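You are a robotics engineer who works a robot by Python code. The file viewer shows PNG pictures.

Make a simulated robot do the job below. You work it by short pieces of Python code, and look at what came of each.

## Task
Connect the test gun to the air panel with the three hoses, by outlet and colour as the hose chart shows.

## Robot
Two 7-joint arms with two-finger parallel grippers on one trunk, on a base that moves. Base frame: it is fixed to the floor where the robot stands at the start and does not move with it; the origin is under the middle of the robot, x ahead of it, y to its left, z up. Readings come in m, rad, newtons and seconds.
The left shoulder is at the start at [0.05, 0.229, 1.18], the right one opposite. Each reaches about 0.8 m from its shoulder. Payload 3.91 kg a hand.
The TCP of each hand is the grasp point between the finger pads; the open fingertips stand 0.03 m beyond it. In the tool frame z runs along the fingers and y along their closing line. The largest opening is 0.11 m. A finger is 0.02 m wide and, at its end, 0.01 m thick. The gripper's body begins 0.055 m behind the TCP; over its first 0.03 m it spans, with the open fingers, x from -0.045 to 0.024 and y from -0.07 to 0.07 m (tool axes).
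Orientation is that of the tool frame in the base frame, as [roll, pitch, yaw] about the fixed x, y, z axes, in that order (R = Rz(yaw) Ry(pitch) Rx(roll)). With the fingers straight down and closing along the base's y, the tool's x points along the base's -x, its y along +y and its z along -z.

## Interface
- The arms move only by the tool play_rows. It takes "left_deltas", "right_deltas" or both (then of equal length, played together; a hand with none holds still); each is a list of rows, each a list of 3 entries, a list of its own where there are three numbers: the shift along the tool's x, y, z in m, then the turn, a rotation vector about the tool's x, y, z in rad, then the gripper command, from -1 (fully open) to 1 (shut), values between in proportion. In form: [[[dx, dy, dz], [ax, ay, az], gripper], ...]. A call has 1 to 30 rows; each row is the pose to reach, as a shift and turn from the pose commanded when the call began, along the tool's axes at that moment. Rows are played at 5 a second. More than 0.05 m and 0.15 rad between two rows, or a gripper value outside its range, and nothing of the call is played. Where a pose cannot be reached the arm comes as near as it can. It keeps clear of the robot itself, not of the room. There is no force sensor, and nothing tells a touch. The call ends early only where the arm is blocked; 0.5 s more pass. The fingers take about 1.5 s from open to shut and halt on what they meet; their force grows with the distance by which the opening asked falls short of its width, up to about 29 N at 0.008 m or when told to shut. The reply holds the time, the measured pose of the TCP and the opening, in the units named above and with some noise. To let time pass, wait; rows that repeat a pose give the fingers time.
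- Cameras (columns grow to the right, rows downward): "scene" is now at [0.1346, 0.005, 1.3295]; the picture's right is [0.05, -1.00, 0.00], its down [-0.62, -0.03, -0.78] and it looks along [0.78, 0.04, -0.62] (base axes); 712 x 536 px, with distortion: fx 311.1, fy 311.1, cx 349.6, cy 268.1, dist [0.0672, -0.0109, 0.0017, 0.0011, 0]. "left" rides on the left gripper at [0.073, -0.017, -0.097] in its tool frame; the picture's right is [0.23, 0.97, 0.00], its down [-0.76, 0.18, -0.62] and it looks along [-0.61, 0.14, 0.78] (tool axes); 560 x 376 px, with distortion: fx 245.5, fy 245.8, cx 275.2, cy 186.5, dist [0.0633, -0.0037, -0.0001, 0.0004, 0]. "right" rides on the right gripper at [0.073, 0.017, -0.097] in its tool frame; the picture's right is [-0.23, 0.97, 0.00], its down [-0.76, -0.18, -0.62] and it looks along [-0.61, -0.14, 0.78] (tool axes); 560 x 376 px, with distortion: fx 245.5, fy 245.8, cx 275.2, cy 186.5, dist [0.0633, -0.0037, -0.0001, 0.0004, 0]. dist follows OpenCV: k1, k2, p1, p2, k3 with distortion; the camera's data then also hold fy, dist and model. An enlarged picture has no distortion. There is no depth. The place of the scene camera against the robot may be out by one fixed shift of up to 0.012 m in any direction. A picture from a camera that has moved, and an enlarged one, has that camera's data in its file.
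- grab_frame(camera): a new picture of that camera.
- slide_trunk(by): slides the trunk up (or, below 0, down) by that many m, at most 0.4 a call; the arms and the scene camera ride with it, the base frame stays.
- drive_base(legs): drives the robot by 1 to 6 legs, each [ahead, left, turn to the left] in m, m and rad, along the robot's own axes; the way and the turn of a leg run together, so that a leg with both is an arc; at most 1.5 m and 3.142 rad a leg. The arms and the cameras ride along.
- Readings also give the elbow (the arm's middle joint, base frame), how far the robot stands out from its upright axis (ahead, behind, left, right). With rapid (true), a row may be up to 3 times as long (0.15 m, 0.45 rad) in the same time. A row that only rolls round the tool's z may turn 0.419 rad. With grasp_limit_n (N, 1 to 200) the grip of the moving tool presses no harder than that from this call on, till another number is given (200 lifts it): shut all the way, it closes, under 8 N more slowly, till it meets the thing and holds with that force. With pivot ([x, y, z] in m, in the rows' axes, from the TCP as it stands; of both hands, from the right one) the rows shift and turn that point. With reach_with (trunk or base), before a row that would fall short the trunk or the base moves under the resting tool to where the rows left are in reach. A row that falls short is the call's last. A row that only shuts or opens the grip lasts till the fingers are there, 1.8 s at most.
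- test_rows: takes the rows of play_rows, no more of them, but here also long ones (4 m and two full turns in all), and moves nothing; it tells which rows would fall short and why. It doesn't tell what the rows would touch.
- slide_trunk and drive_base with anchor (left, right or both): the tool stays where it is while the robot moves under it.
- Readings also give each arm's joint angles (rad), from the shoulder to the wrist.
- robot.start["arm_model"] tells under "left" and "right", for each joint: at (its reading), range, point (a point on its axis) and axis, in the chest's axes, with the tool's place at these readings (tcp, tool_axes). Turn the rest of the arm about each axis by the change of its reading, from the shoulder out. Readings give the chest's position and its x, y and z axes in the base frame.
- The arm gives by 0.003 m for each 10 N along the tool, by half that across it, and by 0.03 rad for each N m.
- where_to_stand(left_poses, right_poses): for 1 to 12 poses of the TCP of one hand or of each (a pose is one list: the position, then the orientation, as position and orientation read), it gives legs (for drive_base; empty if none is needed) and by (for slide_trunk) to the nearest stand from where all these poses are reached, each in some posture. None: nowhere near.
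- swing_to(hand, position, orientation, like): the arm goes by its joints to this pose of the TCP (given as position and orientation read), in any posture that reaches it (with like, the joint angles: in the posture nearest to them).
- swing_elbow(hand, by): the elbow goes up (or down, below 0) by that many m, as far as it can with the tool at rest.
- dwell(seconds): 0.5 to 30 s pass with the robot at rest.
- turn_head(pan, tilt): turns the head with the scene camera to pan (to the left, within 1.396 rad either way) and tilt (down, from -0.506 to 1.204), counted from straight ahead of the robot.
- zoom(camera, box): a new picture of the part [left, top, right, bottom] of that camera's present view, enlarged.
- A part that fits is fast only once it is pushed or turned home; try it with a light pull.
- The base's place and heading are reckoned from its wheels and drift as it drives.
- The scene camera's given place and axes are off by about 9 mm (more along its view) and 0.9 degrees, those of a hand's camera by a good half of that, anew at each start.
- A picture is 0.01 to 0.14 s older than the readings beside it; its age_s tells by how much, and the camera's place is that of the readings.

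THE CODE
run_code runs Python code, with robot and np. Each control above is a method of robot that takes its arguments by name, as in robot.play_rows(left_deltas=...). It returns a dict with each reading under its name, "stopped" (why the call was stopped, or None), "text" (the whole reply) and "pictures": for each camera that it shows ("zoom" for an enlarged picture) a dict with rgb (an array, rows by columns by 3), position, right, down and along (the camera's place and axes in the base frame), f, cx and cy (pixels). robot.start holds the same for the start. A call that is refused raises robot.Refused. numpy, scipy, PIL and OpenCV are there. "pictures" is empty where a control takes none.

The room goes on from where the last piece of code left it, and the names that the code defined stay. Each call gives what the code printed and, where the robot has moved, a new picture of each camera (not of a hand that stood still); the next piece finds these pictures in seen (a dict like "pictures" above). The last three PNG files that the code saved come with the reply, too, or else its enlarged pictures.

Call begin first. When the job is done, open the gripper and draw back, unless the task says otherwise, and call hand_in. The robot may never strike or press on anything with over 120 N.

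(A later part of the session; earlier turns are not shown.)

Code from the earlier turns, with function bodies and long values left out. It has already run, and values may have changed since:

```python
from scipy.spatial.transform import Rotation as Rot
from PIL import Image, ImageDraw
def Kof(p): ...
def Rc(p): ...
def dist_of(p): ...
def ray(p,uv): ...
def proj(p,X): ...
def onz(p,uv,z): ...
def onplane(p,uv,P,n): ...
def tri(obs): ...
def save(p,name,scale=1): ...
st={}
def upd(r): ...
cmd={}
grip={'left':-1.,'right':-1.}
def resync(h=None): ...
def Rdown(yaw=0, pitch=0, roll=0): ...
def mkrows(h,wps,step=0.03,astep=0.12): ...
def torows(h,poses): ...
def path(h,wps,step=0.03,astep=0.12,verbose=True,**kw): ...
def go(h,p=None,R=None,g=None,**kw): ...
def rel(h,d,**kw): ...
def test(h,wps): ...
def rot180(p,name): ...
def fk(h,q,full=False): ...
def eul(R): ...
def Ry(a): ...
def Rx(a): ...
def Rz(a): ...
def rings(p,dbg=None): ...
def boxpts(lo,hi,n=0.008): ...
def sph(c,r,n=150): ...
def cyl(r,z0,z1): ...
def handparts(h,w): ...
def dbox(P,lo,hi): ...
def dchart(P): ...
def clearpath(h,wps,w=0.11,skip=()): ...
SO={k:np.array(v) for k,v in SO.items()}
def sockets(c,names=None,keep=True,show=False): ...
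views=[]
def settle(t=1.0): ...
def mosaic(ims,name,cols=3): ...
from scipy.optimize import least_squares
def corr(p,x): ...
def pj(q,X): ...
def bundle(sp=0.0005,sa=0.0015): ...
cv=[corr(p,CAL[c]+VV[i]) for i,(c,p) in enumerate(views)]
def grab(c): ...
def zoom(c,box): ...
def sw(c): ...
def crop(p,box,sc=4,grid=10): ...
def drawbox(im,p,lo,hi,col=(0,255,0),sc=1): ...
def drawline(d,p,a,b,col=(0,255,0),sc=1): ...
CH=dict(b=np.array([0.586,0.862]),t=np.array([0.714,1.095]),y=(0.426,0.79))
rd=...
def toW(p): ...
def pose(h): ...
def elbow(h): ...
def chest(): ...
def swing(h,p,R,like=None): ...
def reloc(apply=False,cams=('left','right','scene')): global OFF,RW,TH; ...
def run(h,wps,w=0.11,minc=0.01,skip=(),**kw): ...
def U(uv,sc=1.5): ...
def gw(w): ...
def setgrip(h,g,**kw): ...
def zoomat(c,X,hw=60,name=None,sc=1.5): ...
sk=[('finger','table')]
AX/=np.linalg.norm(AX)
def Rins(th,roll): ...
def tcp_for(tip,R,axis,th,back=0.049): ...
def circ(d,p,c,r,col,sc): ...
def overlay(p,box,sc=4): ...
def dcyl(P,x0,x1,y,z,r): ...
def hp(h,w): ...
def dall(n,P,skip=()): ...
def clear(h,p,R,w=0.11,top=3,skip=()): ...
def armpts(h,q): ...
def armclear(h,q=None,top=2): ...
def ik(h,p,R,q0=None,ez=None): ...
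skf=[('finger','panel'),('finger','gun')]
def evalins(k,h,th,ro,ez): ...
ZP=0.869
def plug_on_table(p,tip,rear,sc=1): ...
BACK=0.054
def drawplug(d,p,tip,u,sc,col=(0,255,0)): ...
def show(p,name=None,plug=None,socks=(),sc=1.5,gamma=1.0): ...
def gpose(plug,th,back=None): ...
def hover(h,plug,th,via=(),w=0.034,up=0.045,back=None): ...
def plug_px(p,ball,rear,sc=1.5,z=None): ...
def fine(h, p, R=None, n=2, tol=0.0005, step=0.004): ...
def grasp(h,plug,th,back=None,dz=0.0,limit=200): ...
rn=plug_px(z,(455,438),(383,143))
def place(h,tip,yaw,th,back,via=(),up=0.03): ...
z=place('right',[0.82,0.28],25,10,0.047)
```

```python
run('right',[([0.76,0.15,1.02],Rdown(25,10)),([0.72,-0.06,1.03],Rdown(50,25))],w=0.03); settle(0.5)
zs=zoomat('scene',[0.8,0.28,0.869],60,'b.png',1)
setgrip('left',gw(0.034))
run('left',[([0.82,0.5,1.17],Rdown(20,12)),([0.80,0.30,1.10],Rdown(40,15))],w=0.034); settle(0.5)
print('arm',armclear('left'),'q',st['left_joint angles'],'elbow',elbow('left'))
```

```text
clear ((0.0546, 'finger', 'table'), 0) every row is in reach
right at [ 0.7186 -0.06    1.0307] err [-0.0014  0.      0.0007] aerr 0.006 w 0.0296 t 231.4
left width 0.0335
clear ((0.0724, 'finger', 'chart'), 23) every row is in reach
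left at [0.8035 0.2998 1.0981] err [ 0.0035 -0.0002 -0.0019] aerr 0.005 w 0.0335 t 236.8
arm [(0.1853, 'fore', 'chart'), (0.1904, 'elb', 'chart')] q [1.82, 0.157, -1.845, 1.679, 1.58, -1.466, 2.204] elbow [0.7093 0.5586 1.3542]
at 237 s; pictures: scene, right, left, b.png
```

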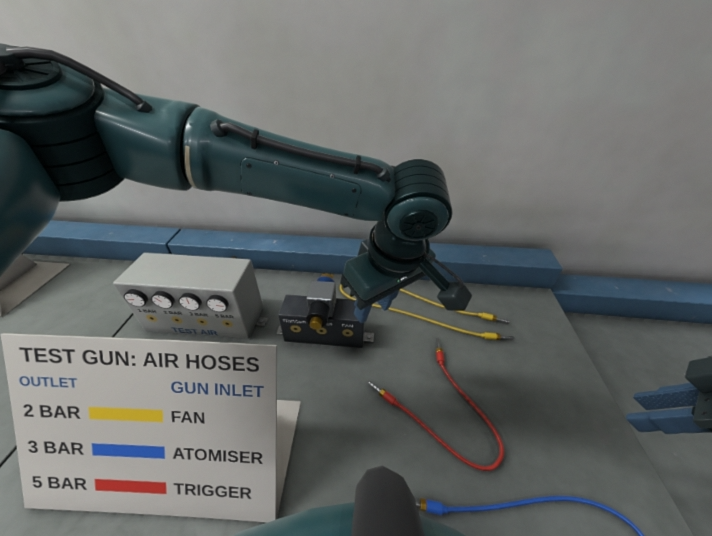

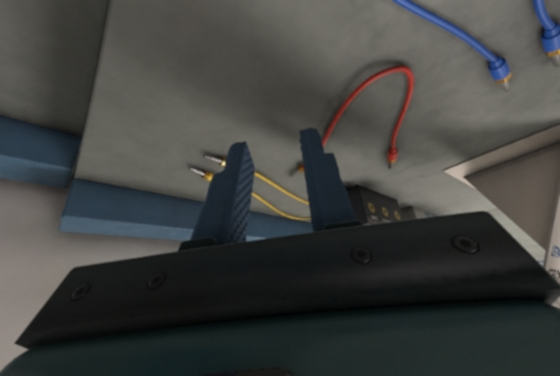

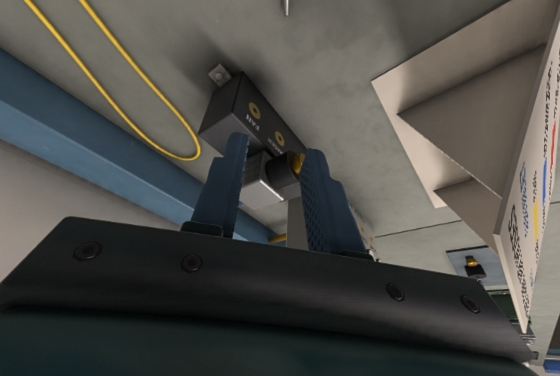

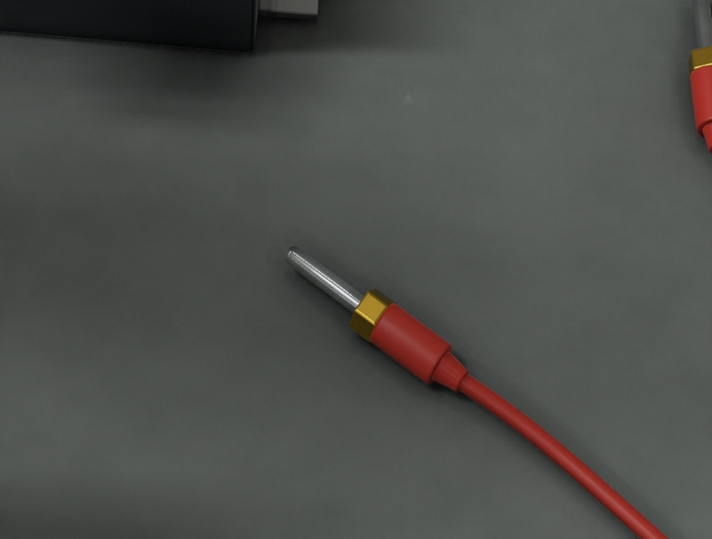

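```python
rn=plug_px(zs,(294,255),(440,365),sc=1)
z=hover('left',rn,15)
```

```text
tip [0.8072 0.3037 0.869 ] len 0.0572 (0.057) yaw 55.2
clear ((0.047, 'finger', 'table'), 14) every row is in reach
left at [0.7744 0.2535 0.9387] err [ 0.0018 -0.0002 -0.0009] aerr 0.004 w 0.0335 t 238.9
arm [(0.0767, 'elb', 'chart'), (0.0775, 'fore', 'chart')] q [1.508, -0.093, -2.03, 1.433, 1.408, -1.33, 2.564] elbow [0.7158 0.4807 1.2556]
at 240 s; pictures: scene, left, a.png
```

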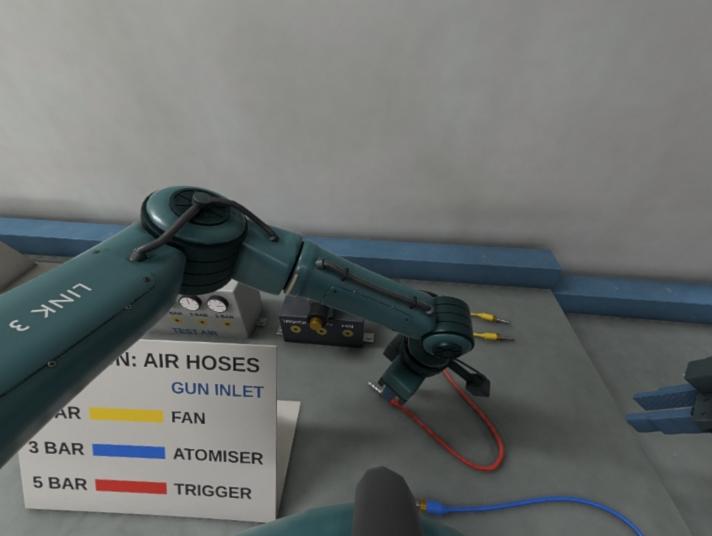

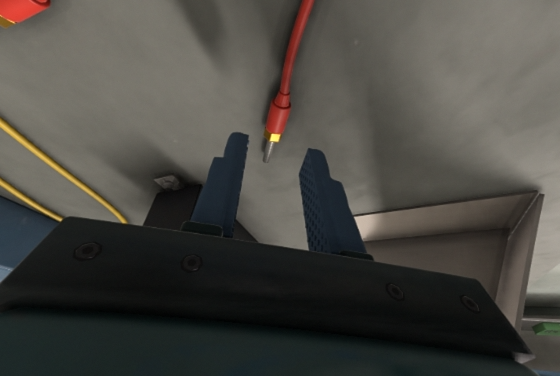

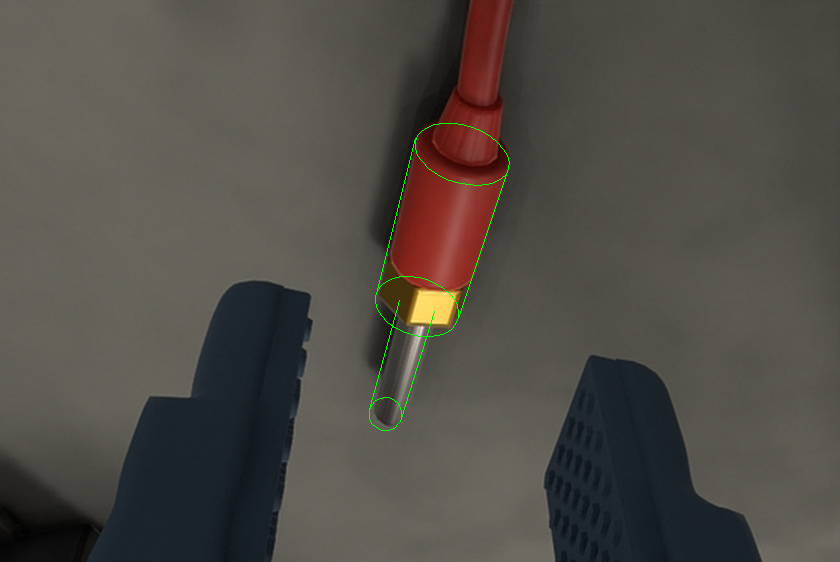

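```python
def elbow_up(h,by):
    r=upd(robot.swing_elbow(hand=h,by=by)); print('elbow',elbow(h),'q',st[h+'_joint angles'],armclear(h),pose(h)[0]-cmd[h][0])
elbow_up('left',0.04)
rn=(rn[0]-rn[1]*0.0005,rn[1])
z=grasp('left',rn,15,dz=-0.0005)
print(armclear('left'),elbow('left'))
```

```text
elbow [0.711  0.4533 1.2954] q [1.646, -0.18, -2.211, 1.428, 1.593, -1.157, 2.576] [(0.1083, 'fore', 'chart'), (0.1119, 'elb', 'chart')] [ 0.0022 -0.0002 -0.0007]
left at [0.7716 0.2527 0.8954] err [-0.0007 -0.0008 -0.0001] aerr 0.002 w 0.0335 t 243.1
tcp [0.7721 0.2525 0.8954] want [0.7722 0.2533 0.8941]
left width 0.0129
[(0.0552, 'elb', 'chart'), (0.0568, 'fore', 'chart')] [0.7112 0.469  1.2348]
at 245 s; pictures: scene, left, a.png
```

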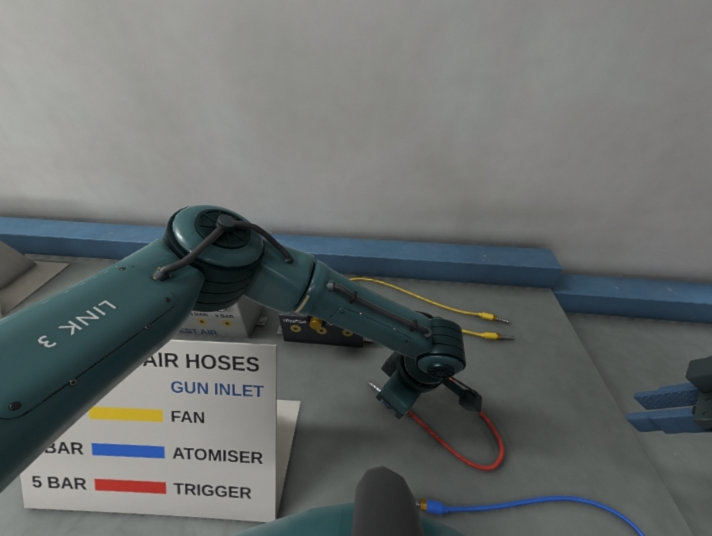

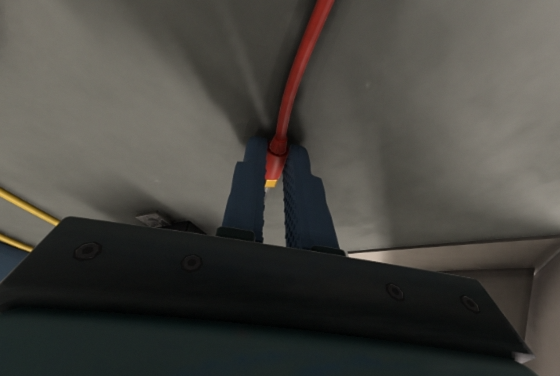

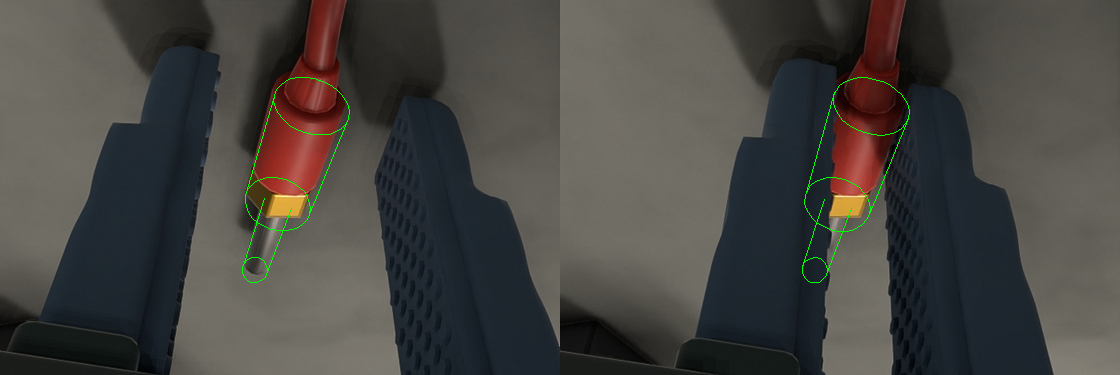

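```python
held={}
def sethold(h,plug):
    p,R=pose(h); held[h]=(R.T@(plug[0]-p),R.T@plug[1]); print('held',held[h])
def plugW(h):
    p,R=pose(h); return p+R@held[h][0],R@held[h][1]
sethold('left',rn)
p,R=cmd['left']
run('left',[(p+[0,0,0.04],R),([0.79,0.29,0.96],Rdown(0,15))],w=0.014,skip=sk,step=0.012,astep=0.08); settle(0.5)
print(armclear('left'),elbow('left'))
def campose(h,C,T,uv=(280,70),roll=0):
    # hand pose that puts the camera at C with target T at pixel uv, fingers above the line of sight
    sg=1 if h=='right' else -1
    ct=np.array([0.073,sg*0.017,-0.097]); p0,R0=pose(h); q=views[0][1] 
    Rt=np.array([[-sg*0.2273,0.9738,0],[-0.7613,-sg*0.178,-0.6235],[-0.6072,-sg*0.1413,0.7818]]).T
    d=Rt@np.array([(uv[0]-275)/245.5,(uv[1]-186.5)/245.5,1]); d/=np.linalg.norm(d)
    D=np.array(T)-np.array(C); D/=np.linalg.norm(D)
    y=np.array([0,1.,0]); y=y-d*(y@d); y/=np.linalg.norm(y)
    Y=np.cross([0,0,1.],D); Y/=np.linalg.norm(Y); Y=Rot.from_rotvec(D*np.radians(roll)).apply(Y)
    R=np.c_[D,Y,np.cross(D,Y)]@np.c_[d,y,np.cross(d,y)].T
    return np.array(C)-R@ct,R
tip,u=plugW('left')
v=campose('right',[0.84,0.06,0.96],tip-u*0.02); print(v, clear('right',*v,0.11))
test('right',[v])
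```

```text
held (array([-0.0528,  0.0003,  0.0414]), array([-0.9656,  0.0006,  0.26  ]))
clear ((0.0732, 'body', 'chart'), 20) every row is in reach
left at [0.7899 0.2901 0.96  ] err [-0.0001  0.0001  0.    ] aerr 0.005 w 0.0129 t 248.6
[(0.0803, 'fore', 'chart'), (0.1043, 'wj', 'chart')] [0.724  0.5451 1.3022]
(array([0.849 , 0.1768, 0.9961]), array([[ 0.0198, -0.9976, -0.0667],
       [-0.3358, -0.0694,  0.9394],
       [-0.9417,  0.0038, -0.3364]])) [(0.073, 'cam', 'table'), (0.1153, 'finger', 'table'), (0.1174, 'finger', 'gun')]
every row is in reach
at 249 s; pictures: scene, left
```

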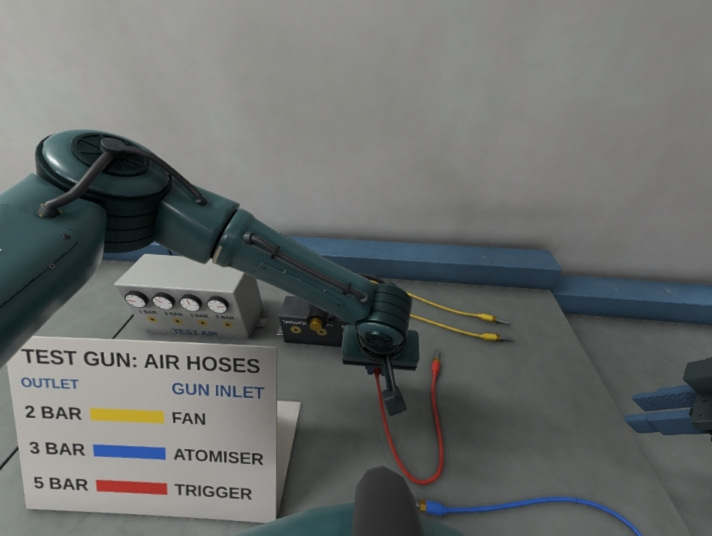

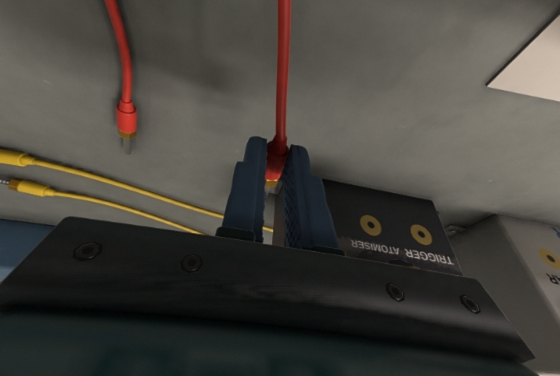

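```python
from scipy.spatial import cKDTree
def handcloud(h,p,R,w): return np.vstack([Q@R.T+p for Q in hp(h,w).values()]+[sph(p-0.19*R[:,2],0.045)])
def hh(pl,pr,wl=0.03,wr=0.11): return round(cKDTree(handcloud('left',*pl,wl)).query(handcloud('right',*pr,wr))[0].min(),3)
setgrip('right',-1)
v=campose('right',[0.84,0.02,0.955],tip-u*0.02); print(hh(cmd['left'],v))
run('right',[v]); settle(0.7)
zr=zoomat('right',tip-u*0.03,50); zl=zoomat('left',tip-u*0.03,50); 
mosaic([show(zr,None,plugW('left'),gamma=0.8),show(zl,None,plugW('left'),gamma=0.8)],'a.png'); print(armclear('right'),st['right_joint angles'])
```

```text
right width 0.11
0.06
clear ((0.0675, 'cam', 'table'), 19) every row is in reach
right at [0.85   0.1364 0.9945] err [ 0.0002  0.001  -0.0006] aerr 0.007 w 0.11 t 254.7
[(0.1403, 'wj', 'table'), (0.1668, 'fore', 'table')] [1.059, 0.822, -1.506, 1.234, 2.752, -1.114, -1.883]
at 256 s; pictures: scene, right, a.png
```

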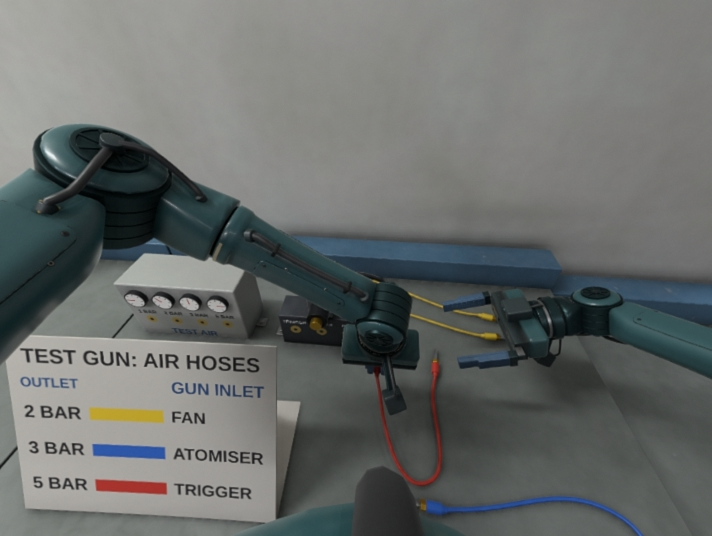

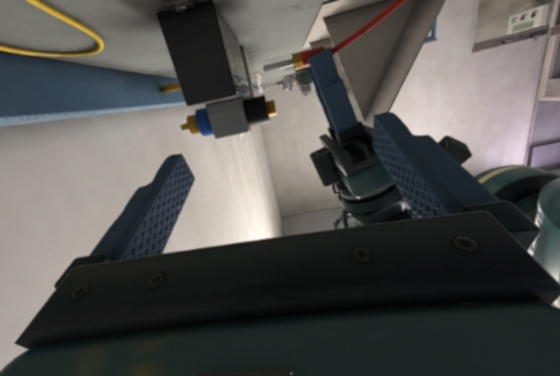

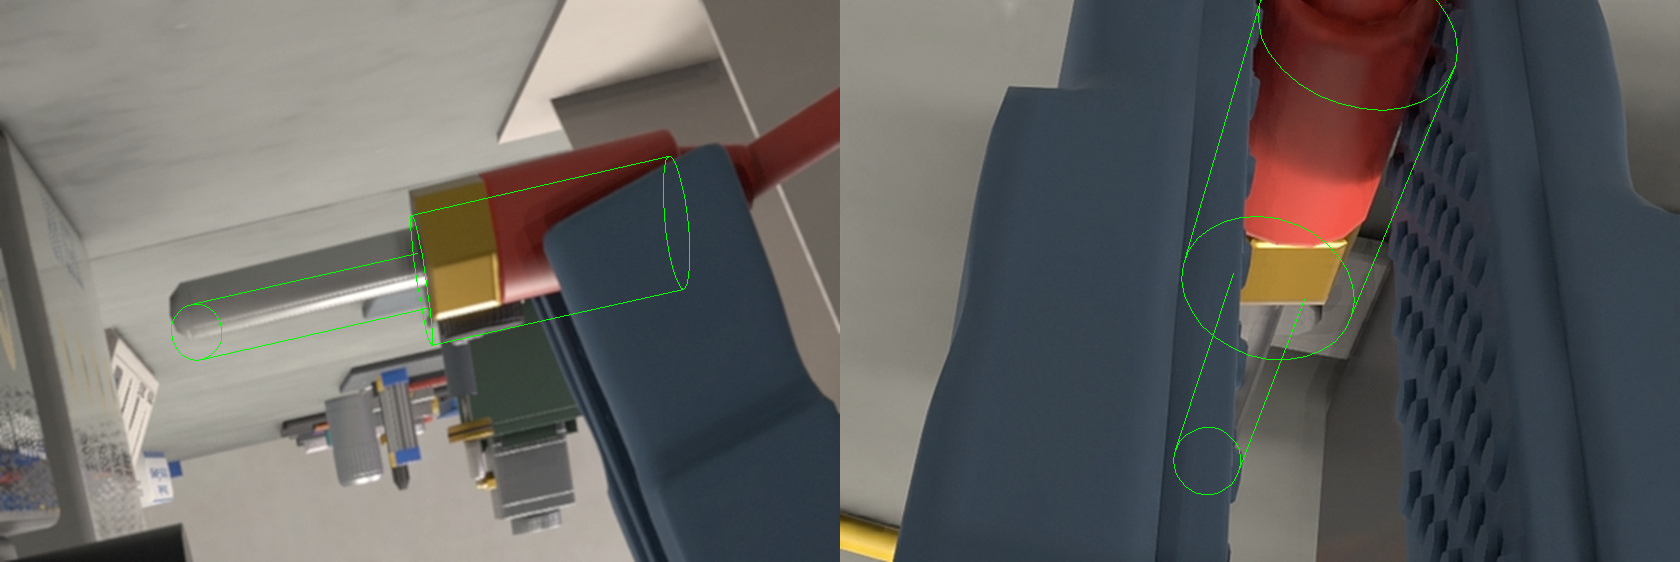

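```python
go('left',[0.79,0.29,0.905],step=0.012); settle(0.5)
fine('left',[0.79,0.29,0.8955]); 
zr0=zoomat('right',plugW('left')[0]-[0.04,0,0],50)
setgrip('left',gw(0.018))
zr1=zoomat('right',plugW('left')[0]-[0.04,0,0],50)
rel('left',[0,0,-0.003],step=0.002); settle(0.5); print(pose('left')[0],armclear('left'))
zr2=zoomat('right',plugW('left')[0]-[0.04,0,0],50)
mosaic([show(z_,None,None,gamma=0.7,sc=1.1)[::-1,::-1] for z_ in (zr0,zr1,zr2)],'a.png')
```

```text
left at [0.7907 0.2905 0.9033] err [ 0.0007  0.0005 -0.0017] aerr 0.003 w 0.0129 t 258.0
fine [0.791  0.2906 0.8968] [0.001  0.0006 0.0013]
left width 0.018
left at [0.7903 0.291  0.8929] err [-0.0011  0.0002 -0.0007] aerr 0.002 w 0.018 t 262.8
[0.7904 0.2909 0.8929] [(0.0349, 'fore', 'chart'), (0.069, 'elb', 'chart')]
at 263 s; pictures: scene, left, a.png
```

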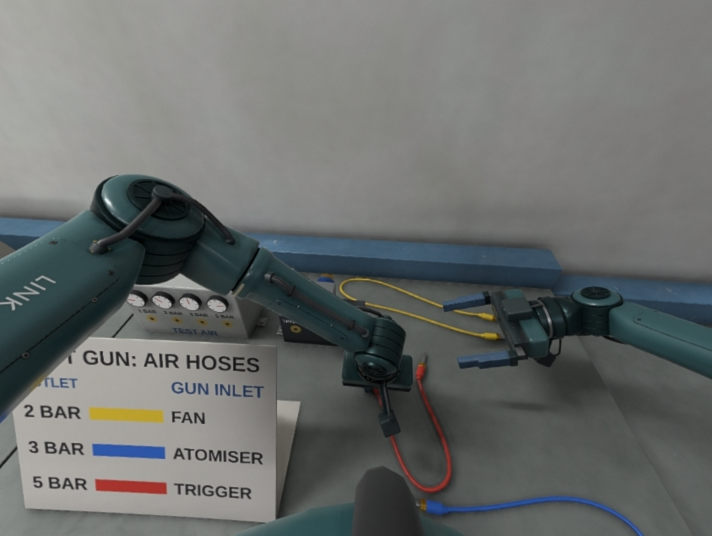

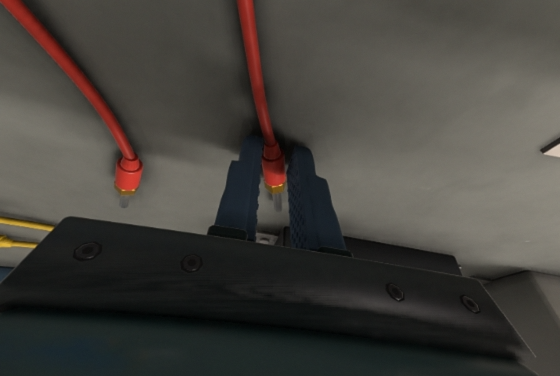

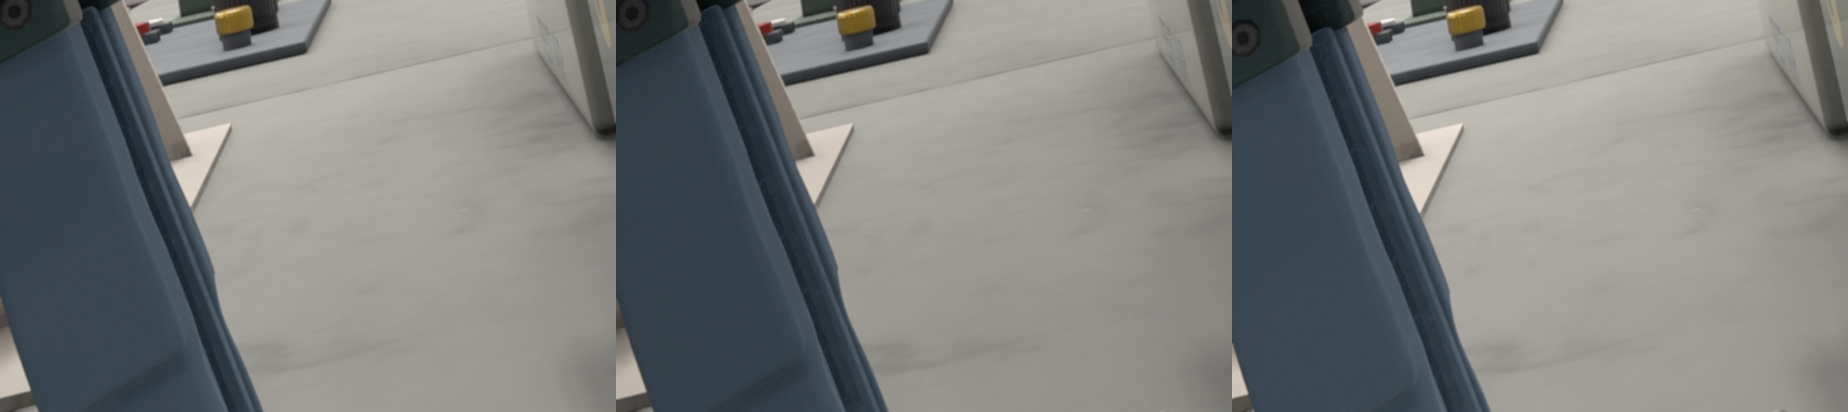

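```python
v=campose('right',[0.82,0.0,0.95],[0.82,0.29,0.87],uv=(280,90)); print(hh(cmd['left'],v))
run('right',[v]); settle(0.7)
zr=zoomat('right',[0.82,0.29,0.87],50); zl=zoomat('left',[0.82,0.29,0.87],70)
mosaic([show(zr,None,plugW('left'),gamma=0.8),show(zl,None,plugW('left'),gamma=0.8)],'a.png')
```

```text
0.071
clear ((0.0667, 'cam', 'table'), 2) every row is in reach
right at [0.832  0.1225 0.9599] err [0.0005 0.0008 0.0003] aerr 0.006 w 0.11 t 264.3
at 265 s; pictures: scene, right, a.png
```

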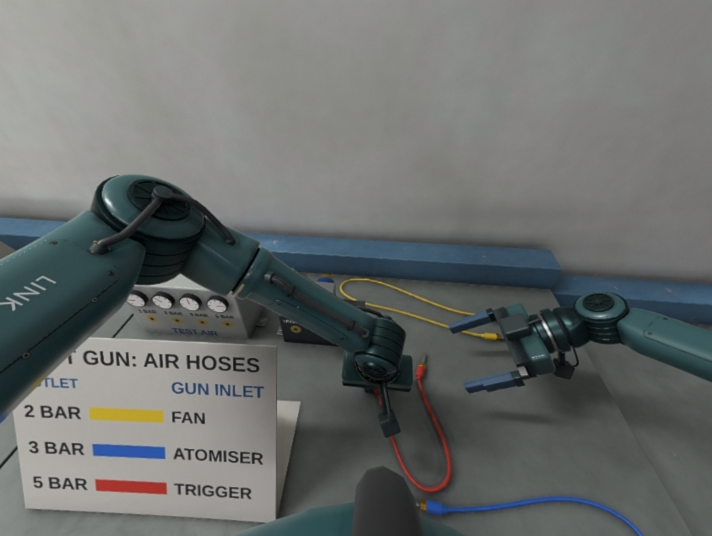

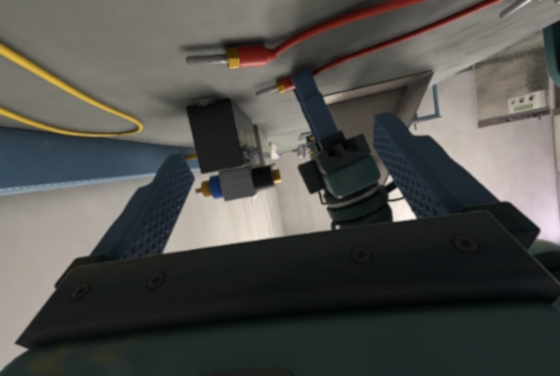

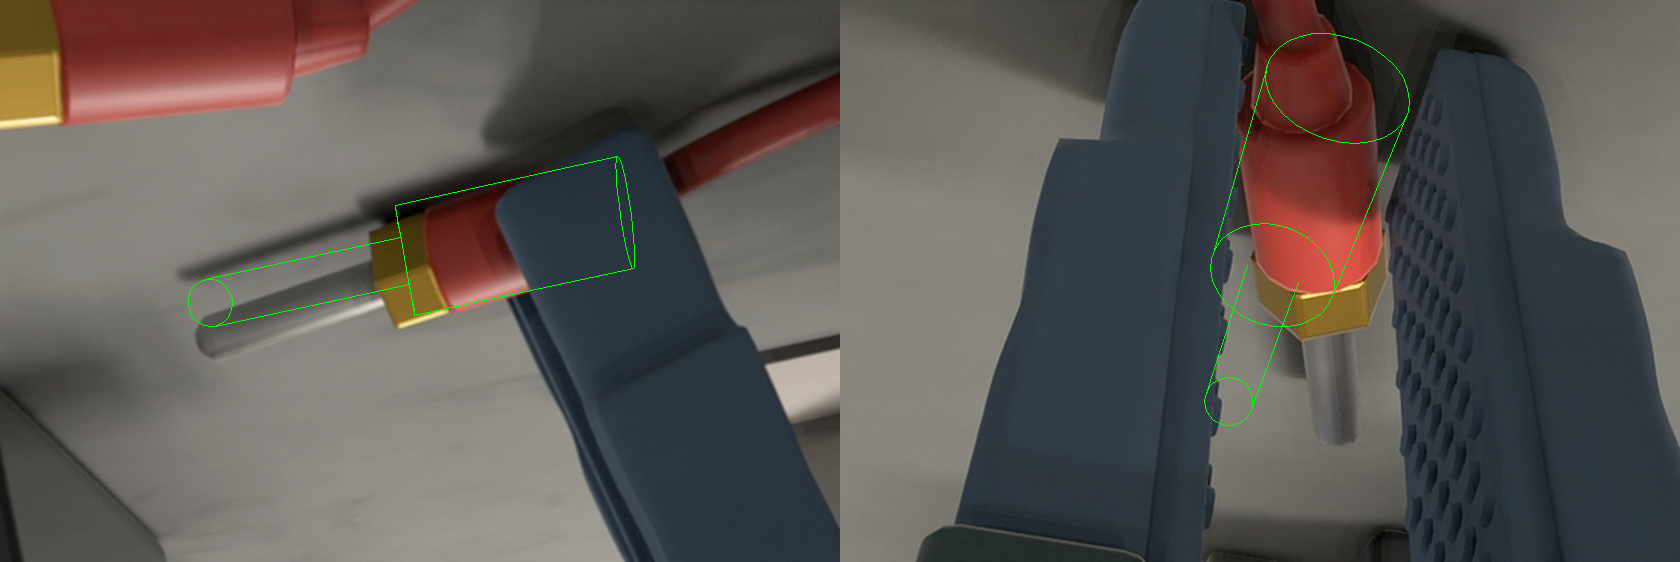

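```python
rel('left',[0.004,0.0015,-0.001],step=0.002); settle(0.5); print(pose('left')[0])
setgrip('left',1); print(pose('left')[0])
zr0=zoomat('right',[0.82,0.29,0.87],50)
rel('left',[0,0,0.04],step=0.01); settle(0.7)
tip,u=plugW('left')
zr=zoomat('right',tip-u*0.03,50); zl=zoomat('left',tip-u*0.03,60)
mosaic([show(zr,None,plugW('left'),gamma=0.8),show(zl,None,plugW('left'),gamma=0.8),show(zr0,gamma=0.8)],'a.png',2)
```

```text
left at [0.7956 0.2922 0.8929] err [ 0.0002 -0.0001  0.0003] aerr 0.003 w 0.0177 t 266.0
[0.7956 0.2923 0.8929]
left width 0.0128
[0.7957 0.2923 0.893 ]
left at [0.7948 0.2923 0.9317] err [-0.0005  0.0001 -0.0009] aerr 0.001 w 0.0128 t 269.3
at 270 s; pictures: scene, left, a.png
```

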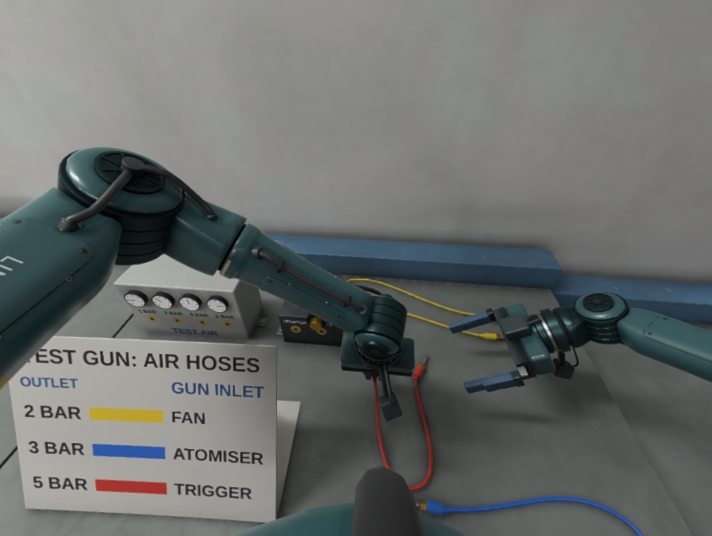

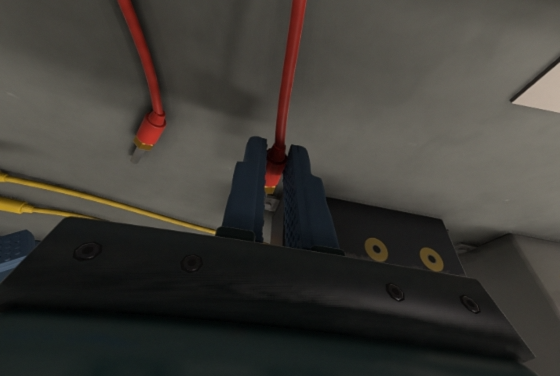

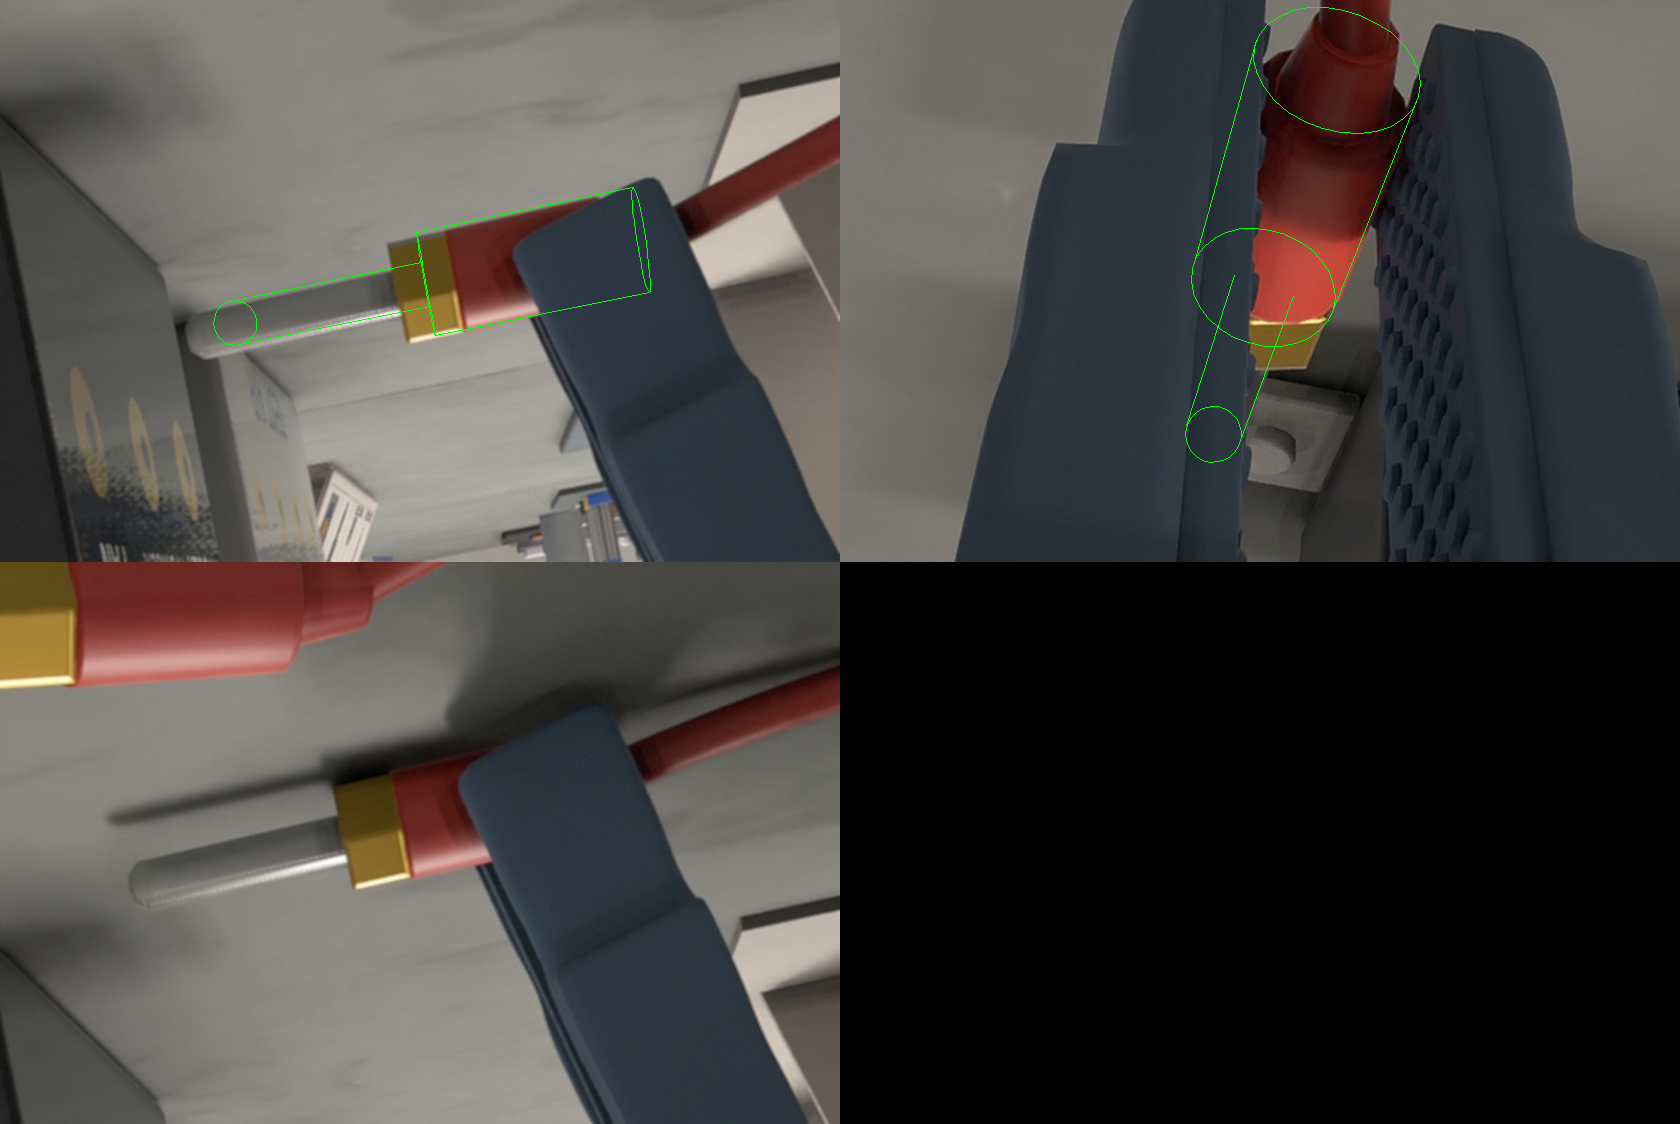

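```python
HO=[(zr,pose('left'),U((209,333)),U((399,293)))]
v=campose('right',[0.90,0.10,1.05],tip-u*0.01,uv=(280,70)); print(hh(cmd['left'],v),v[0])
v2=campose('right',[0.94,0.09,1.07],tip-u*0.01,uv=(280,40)); print(hh(cmd['left'],v2),v2[0])
run('right',[v2]); settle(0.7)
tip,u=plugW('left')
zr2=zoomat('right',tip-u*0.025,50); show(zr2,'a.png',plugW('left'),gamma=0.8)
```

```text
0.011 [0.881  0.2184 1.0244]
0.044 [0.9037 0.2061 1.0545]
clear ((0.0762, 'cam', 'table'), 0) every row is in reach
right at [0.9022 0.2072 1.0541] err [-0.0015  0.0012 -0.0004] aerr 0.005 w 0.11 t 271.8
at 273 s; pictures: scene, right, a.png
```

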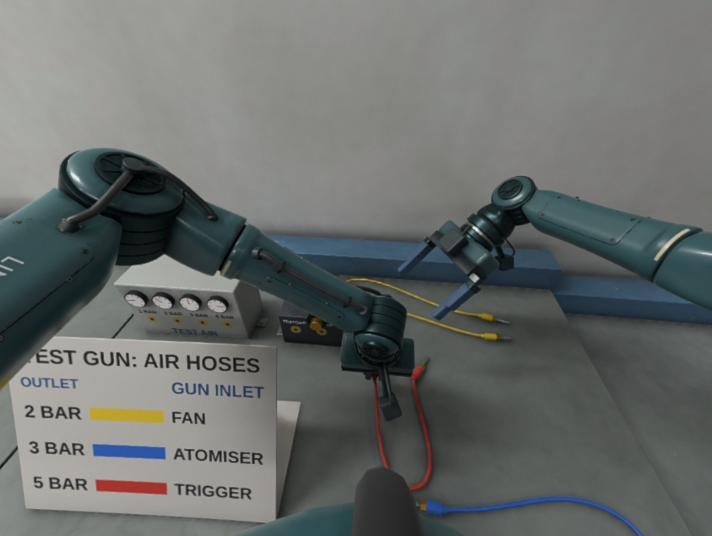

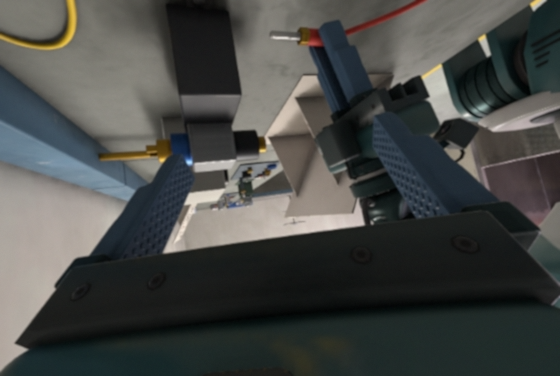

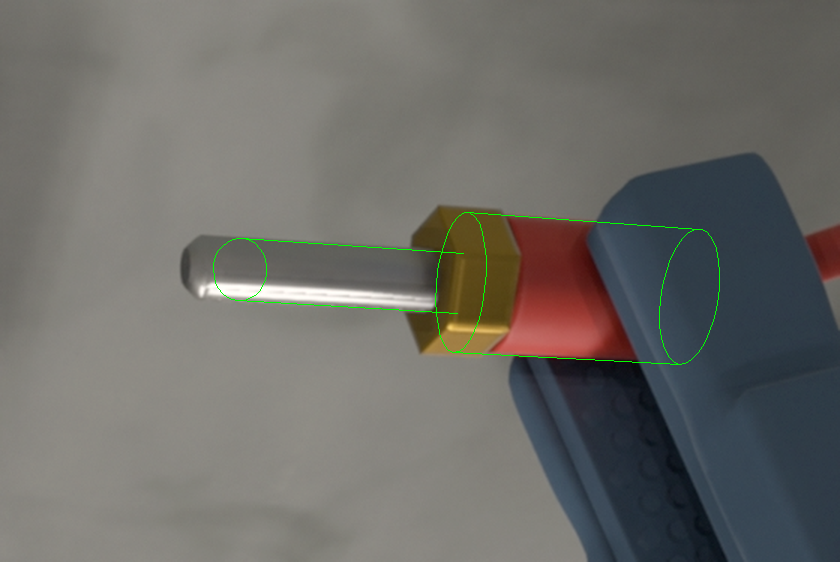

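```python
HO.append((zr2,pose('left'),U((210,267)),U((431,280))))
def fithold(h,HO,sy=0.001):
    t0,u0=held[h]
    def mk(x): return t0+x[:3],Rot.from_rotvec([0,x[3],x[4]]).apply(u0)
    def res(x):
        t,u=mk(x); out=[]
        for z,(p,R),b,n in HO:
            for s,uv in((0.003,b),(0.03,n)):
                if uv is None: continue
                X=p+R@(t-u*s); out+=list((pj(z,X)-uv)/z['f']*np.linalg.norm(X-z['position'])/0.0003)
        out+=[(t-u*0.05)[1]/sy,u[1]/0.03]; return np.array(out)
    s=least_squares(res,np.zeros(5),x_scale=0.001); held[h]=mk(s.x); print('held',held[h],'theta %.1f'%np.degrees(np.arctan2(held[h][1][2],-held[h][1][0])),'res',np.round(s.fun,1))
fithold('left',HO)
def insR(h,roll,dth=0,dyaw=0):
    # hand orientation that lays the held plug on the socket axis (dth>0: tip up)
    u=held[h][1]; R=Rins(np.degrees(np.arctan2(u[2],-u[0])),roll); a=R@u
    R=Rot.from_rotvec(np.cross(a,AX)).as_matrix()@R
    return Rz(dyaw)@Ry(-dth)@R
def tippose(h,tip,R): return np.array(tip)-R@held[h][0],R
def plugclear(h,p,R):
    t,u=p+R@held[h][0],R@held[h][1]; P=np.array([t-u*s for s in np.linspace(0.003,0.06,20)]); return sorted(dall('plug',P))[0]
def report(h,wps,ez=1.27,w=0.014):
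    for p,R in wps:
        q,e,el=ik(h,p,R,ez=ez); print(np.round(p,3),clear(h,p,R,w,2,skf),plugclear(h,p,R),armclear(h,q,1),'e%.1f'%e)
k='TRG'
W1=[tippose('left',[0.85,0.32,0.92],insR('left',0,-3)),tippose('left',[0.866,0.37,0.915],insR('left',-8,-5)),tippose('left',[0.870,0.42,0.91],insR('left',-18,-6)),tippose('left',SO[k]-AX*0.014,insR('left',-22,-6)),tippose('left',SO[k]-AX*0.004,insR('left',-22,0)),tippose('left',SO[k]+AX*0.03,insR('left',-22,0))]
report('left',W1)
```

```text
held (array([-0.0567, -0.0007,  0.0417]), array([-0.9681, -0.0092,  0.2506])) theta 14.5 res [-0.5 -0.2 -0.4 -0.4  0.1  0.2  0.5  0.4 -0.2 -0.3]
[0.786 0.321 0.95 ] [(0.0533, 'body', 'chart'), (0.0566, 'body', 'nozzle')] (0.0395, 'plug', 'gun') [(0.0535, 'fore', 'chart')] e0.0
[0.803 0.374 0.946] [(0.0324, 'box', 'nozzle'), (0.0325, 'box', 'barrel')] (0.0235, 'plug', 'gun') [(0.0236, 'wj', 'chart')] e0.0
[0.808 0.429 0.942] [(-0.0012, 'cam', 'chart'), (0.0316, 'finger', 'nozzle')] (0.0195, 'plug', 'gun') [(0.0171, 'wj', 'chart')] e0.0
[0.811 0.473 0.941] [(0.0023, 'cam', 'chart'), (0.0363, 'ball', 'chart')] (0.0161, 'plug', 'gun') [(0.0205, 'wj', 'chart')] e0.0
[0.818 0.473 0.934] [(0.0085, 'cam', 'chart'), (0.0231, 'ball', 'chart')] (0.0061, 'plug', 'gun') [(0.0054, 'wj', 'chart')] e0.0
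[0.852 0.473 0.934] [(0.0242, 'body', 'barrel'), (0.03, 'body', 'panel')] (-0.0256, 'plug', 'gun') [(0.0393, 'fore', 'chart')] e0.0
at 273 s; pictures: none, as the robot has not moved
```

```python
print('g1 base',tri([(cv[16],(254,53)),(cv[1],(425,106)),(cv[0],(405,113))]))
def ov2(p,sc=2):
    im=Image.fromarray(np.array(p['rgb'],np.uint8)).resize((p['rgb'].shape[1]*sc,p['rgb'].shape[0]*sc),Image.BICUBIC); d=ImageDraw.Draw(im)
    for y in CH['y']: drawline(d,p,[CH['b'][0],y,CH['b'][1]],[CH['t'][0],y,CH['t'][1]],(0,255,0),sc)
    drawline(d,p,[CH['t'][0],CH['y'][0],CH['t'][1]],[CH['t'][0],CH['y'][1],CH['t'][1]],(0,255,0),sc)
    for y in GU['y']: drawline(d,p,[GU['a'][0],y,GU['a'][1]],[GU['b'][0],y,GU['b'][1]],(255,0,0),sc)
    return np.array(im)
GU=dict(y=(0.48,0.735),a=(0.73,0.865),b=(0.675,1.02))
rc=grab('right')
mosaic([ov2(cv[16]),ov2(rd),ov2(cv[0]),ov2(rc)],'a.png',2)
```

```text
g1 base (array([0.7582, 0.3388, 1.0286]), array([0.07  , 0.0381, 0.0366]))
at 273 s; pictures: none, as the robot has not moved
```

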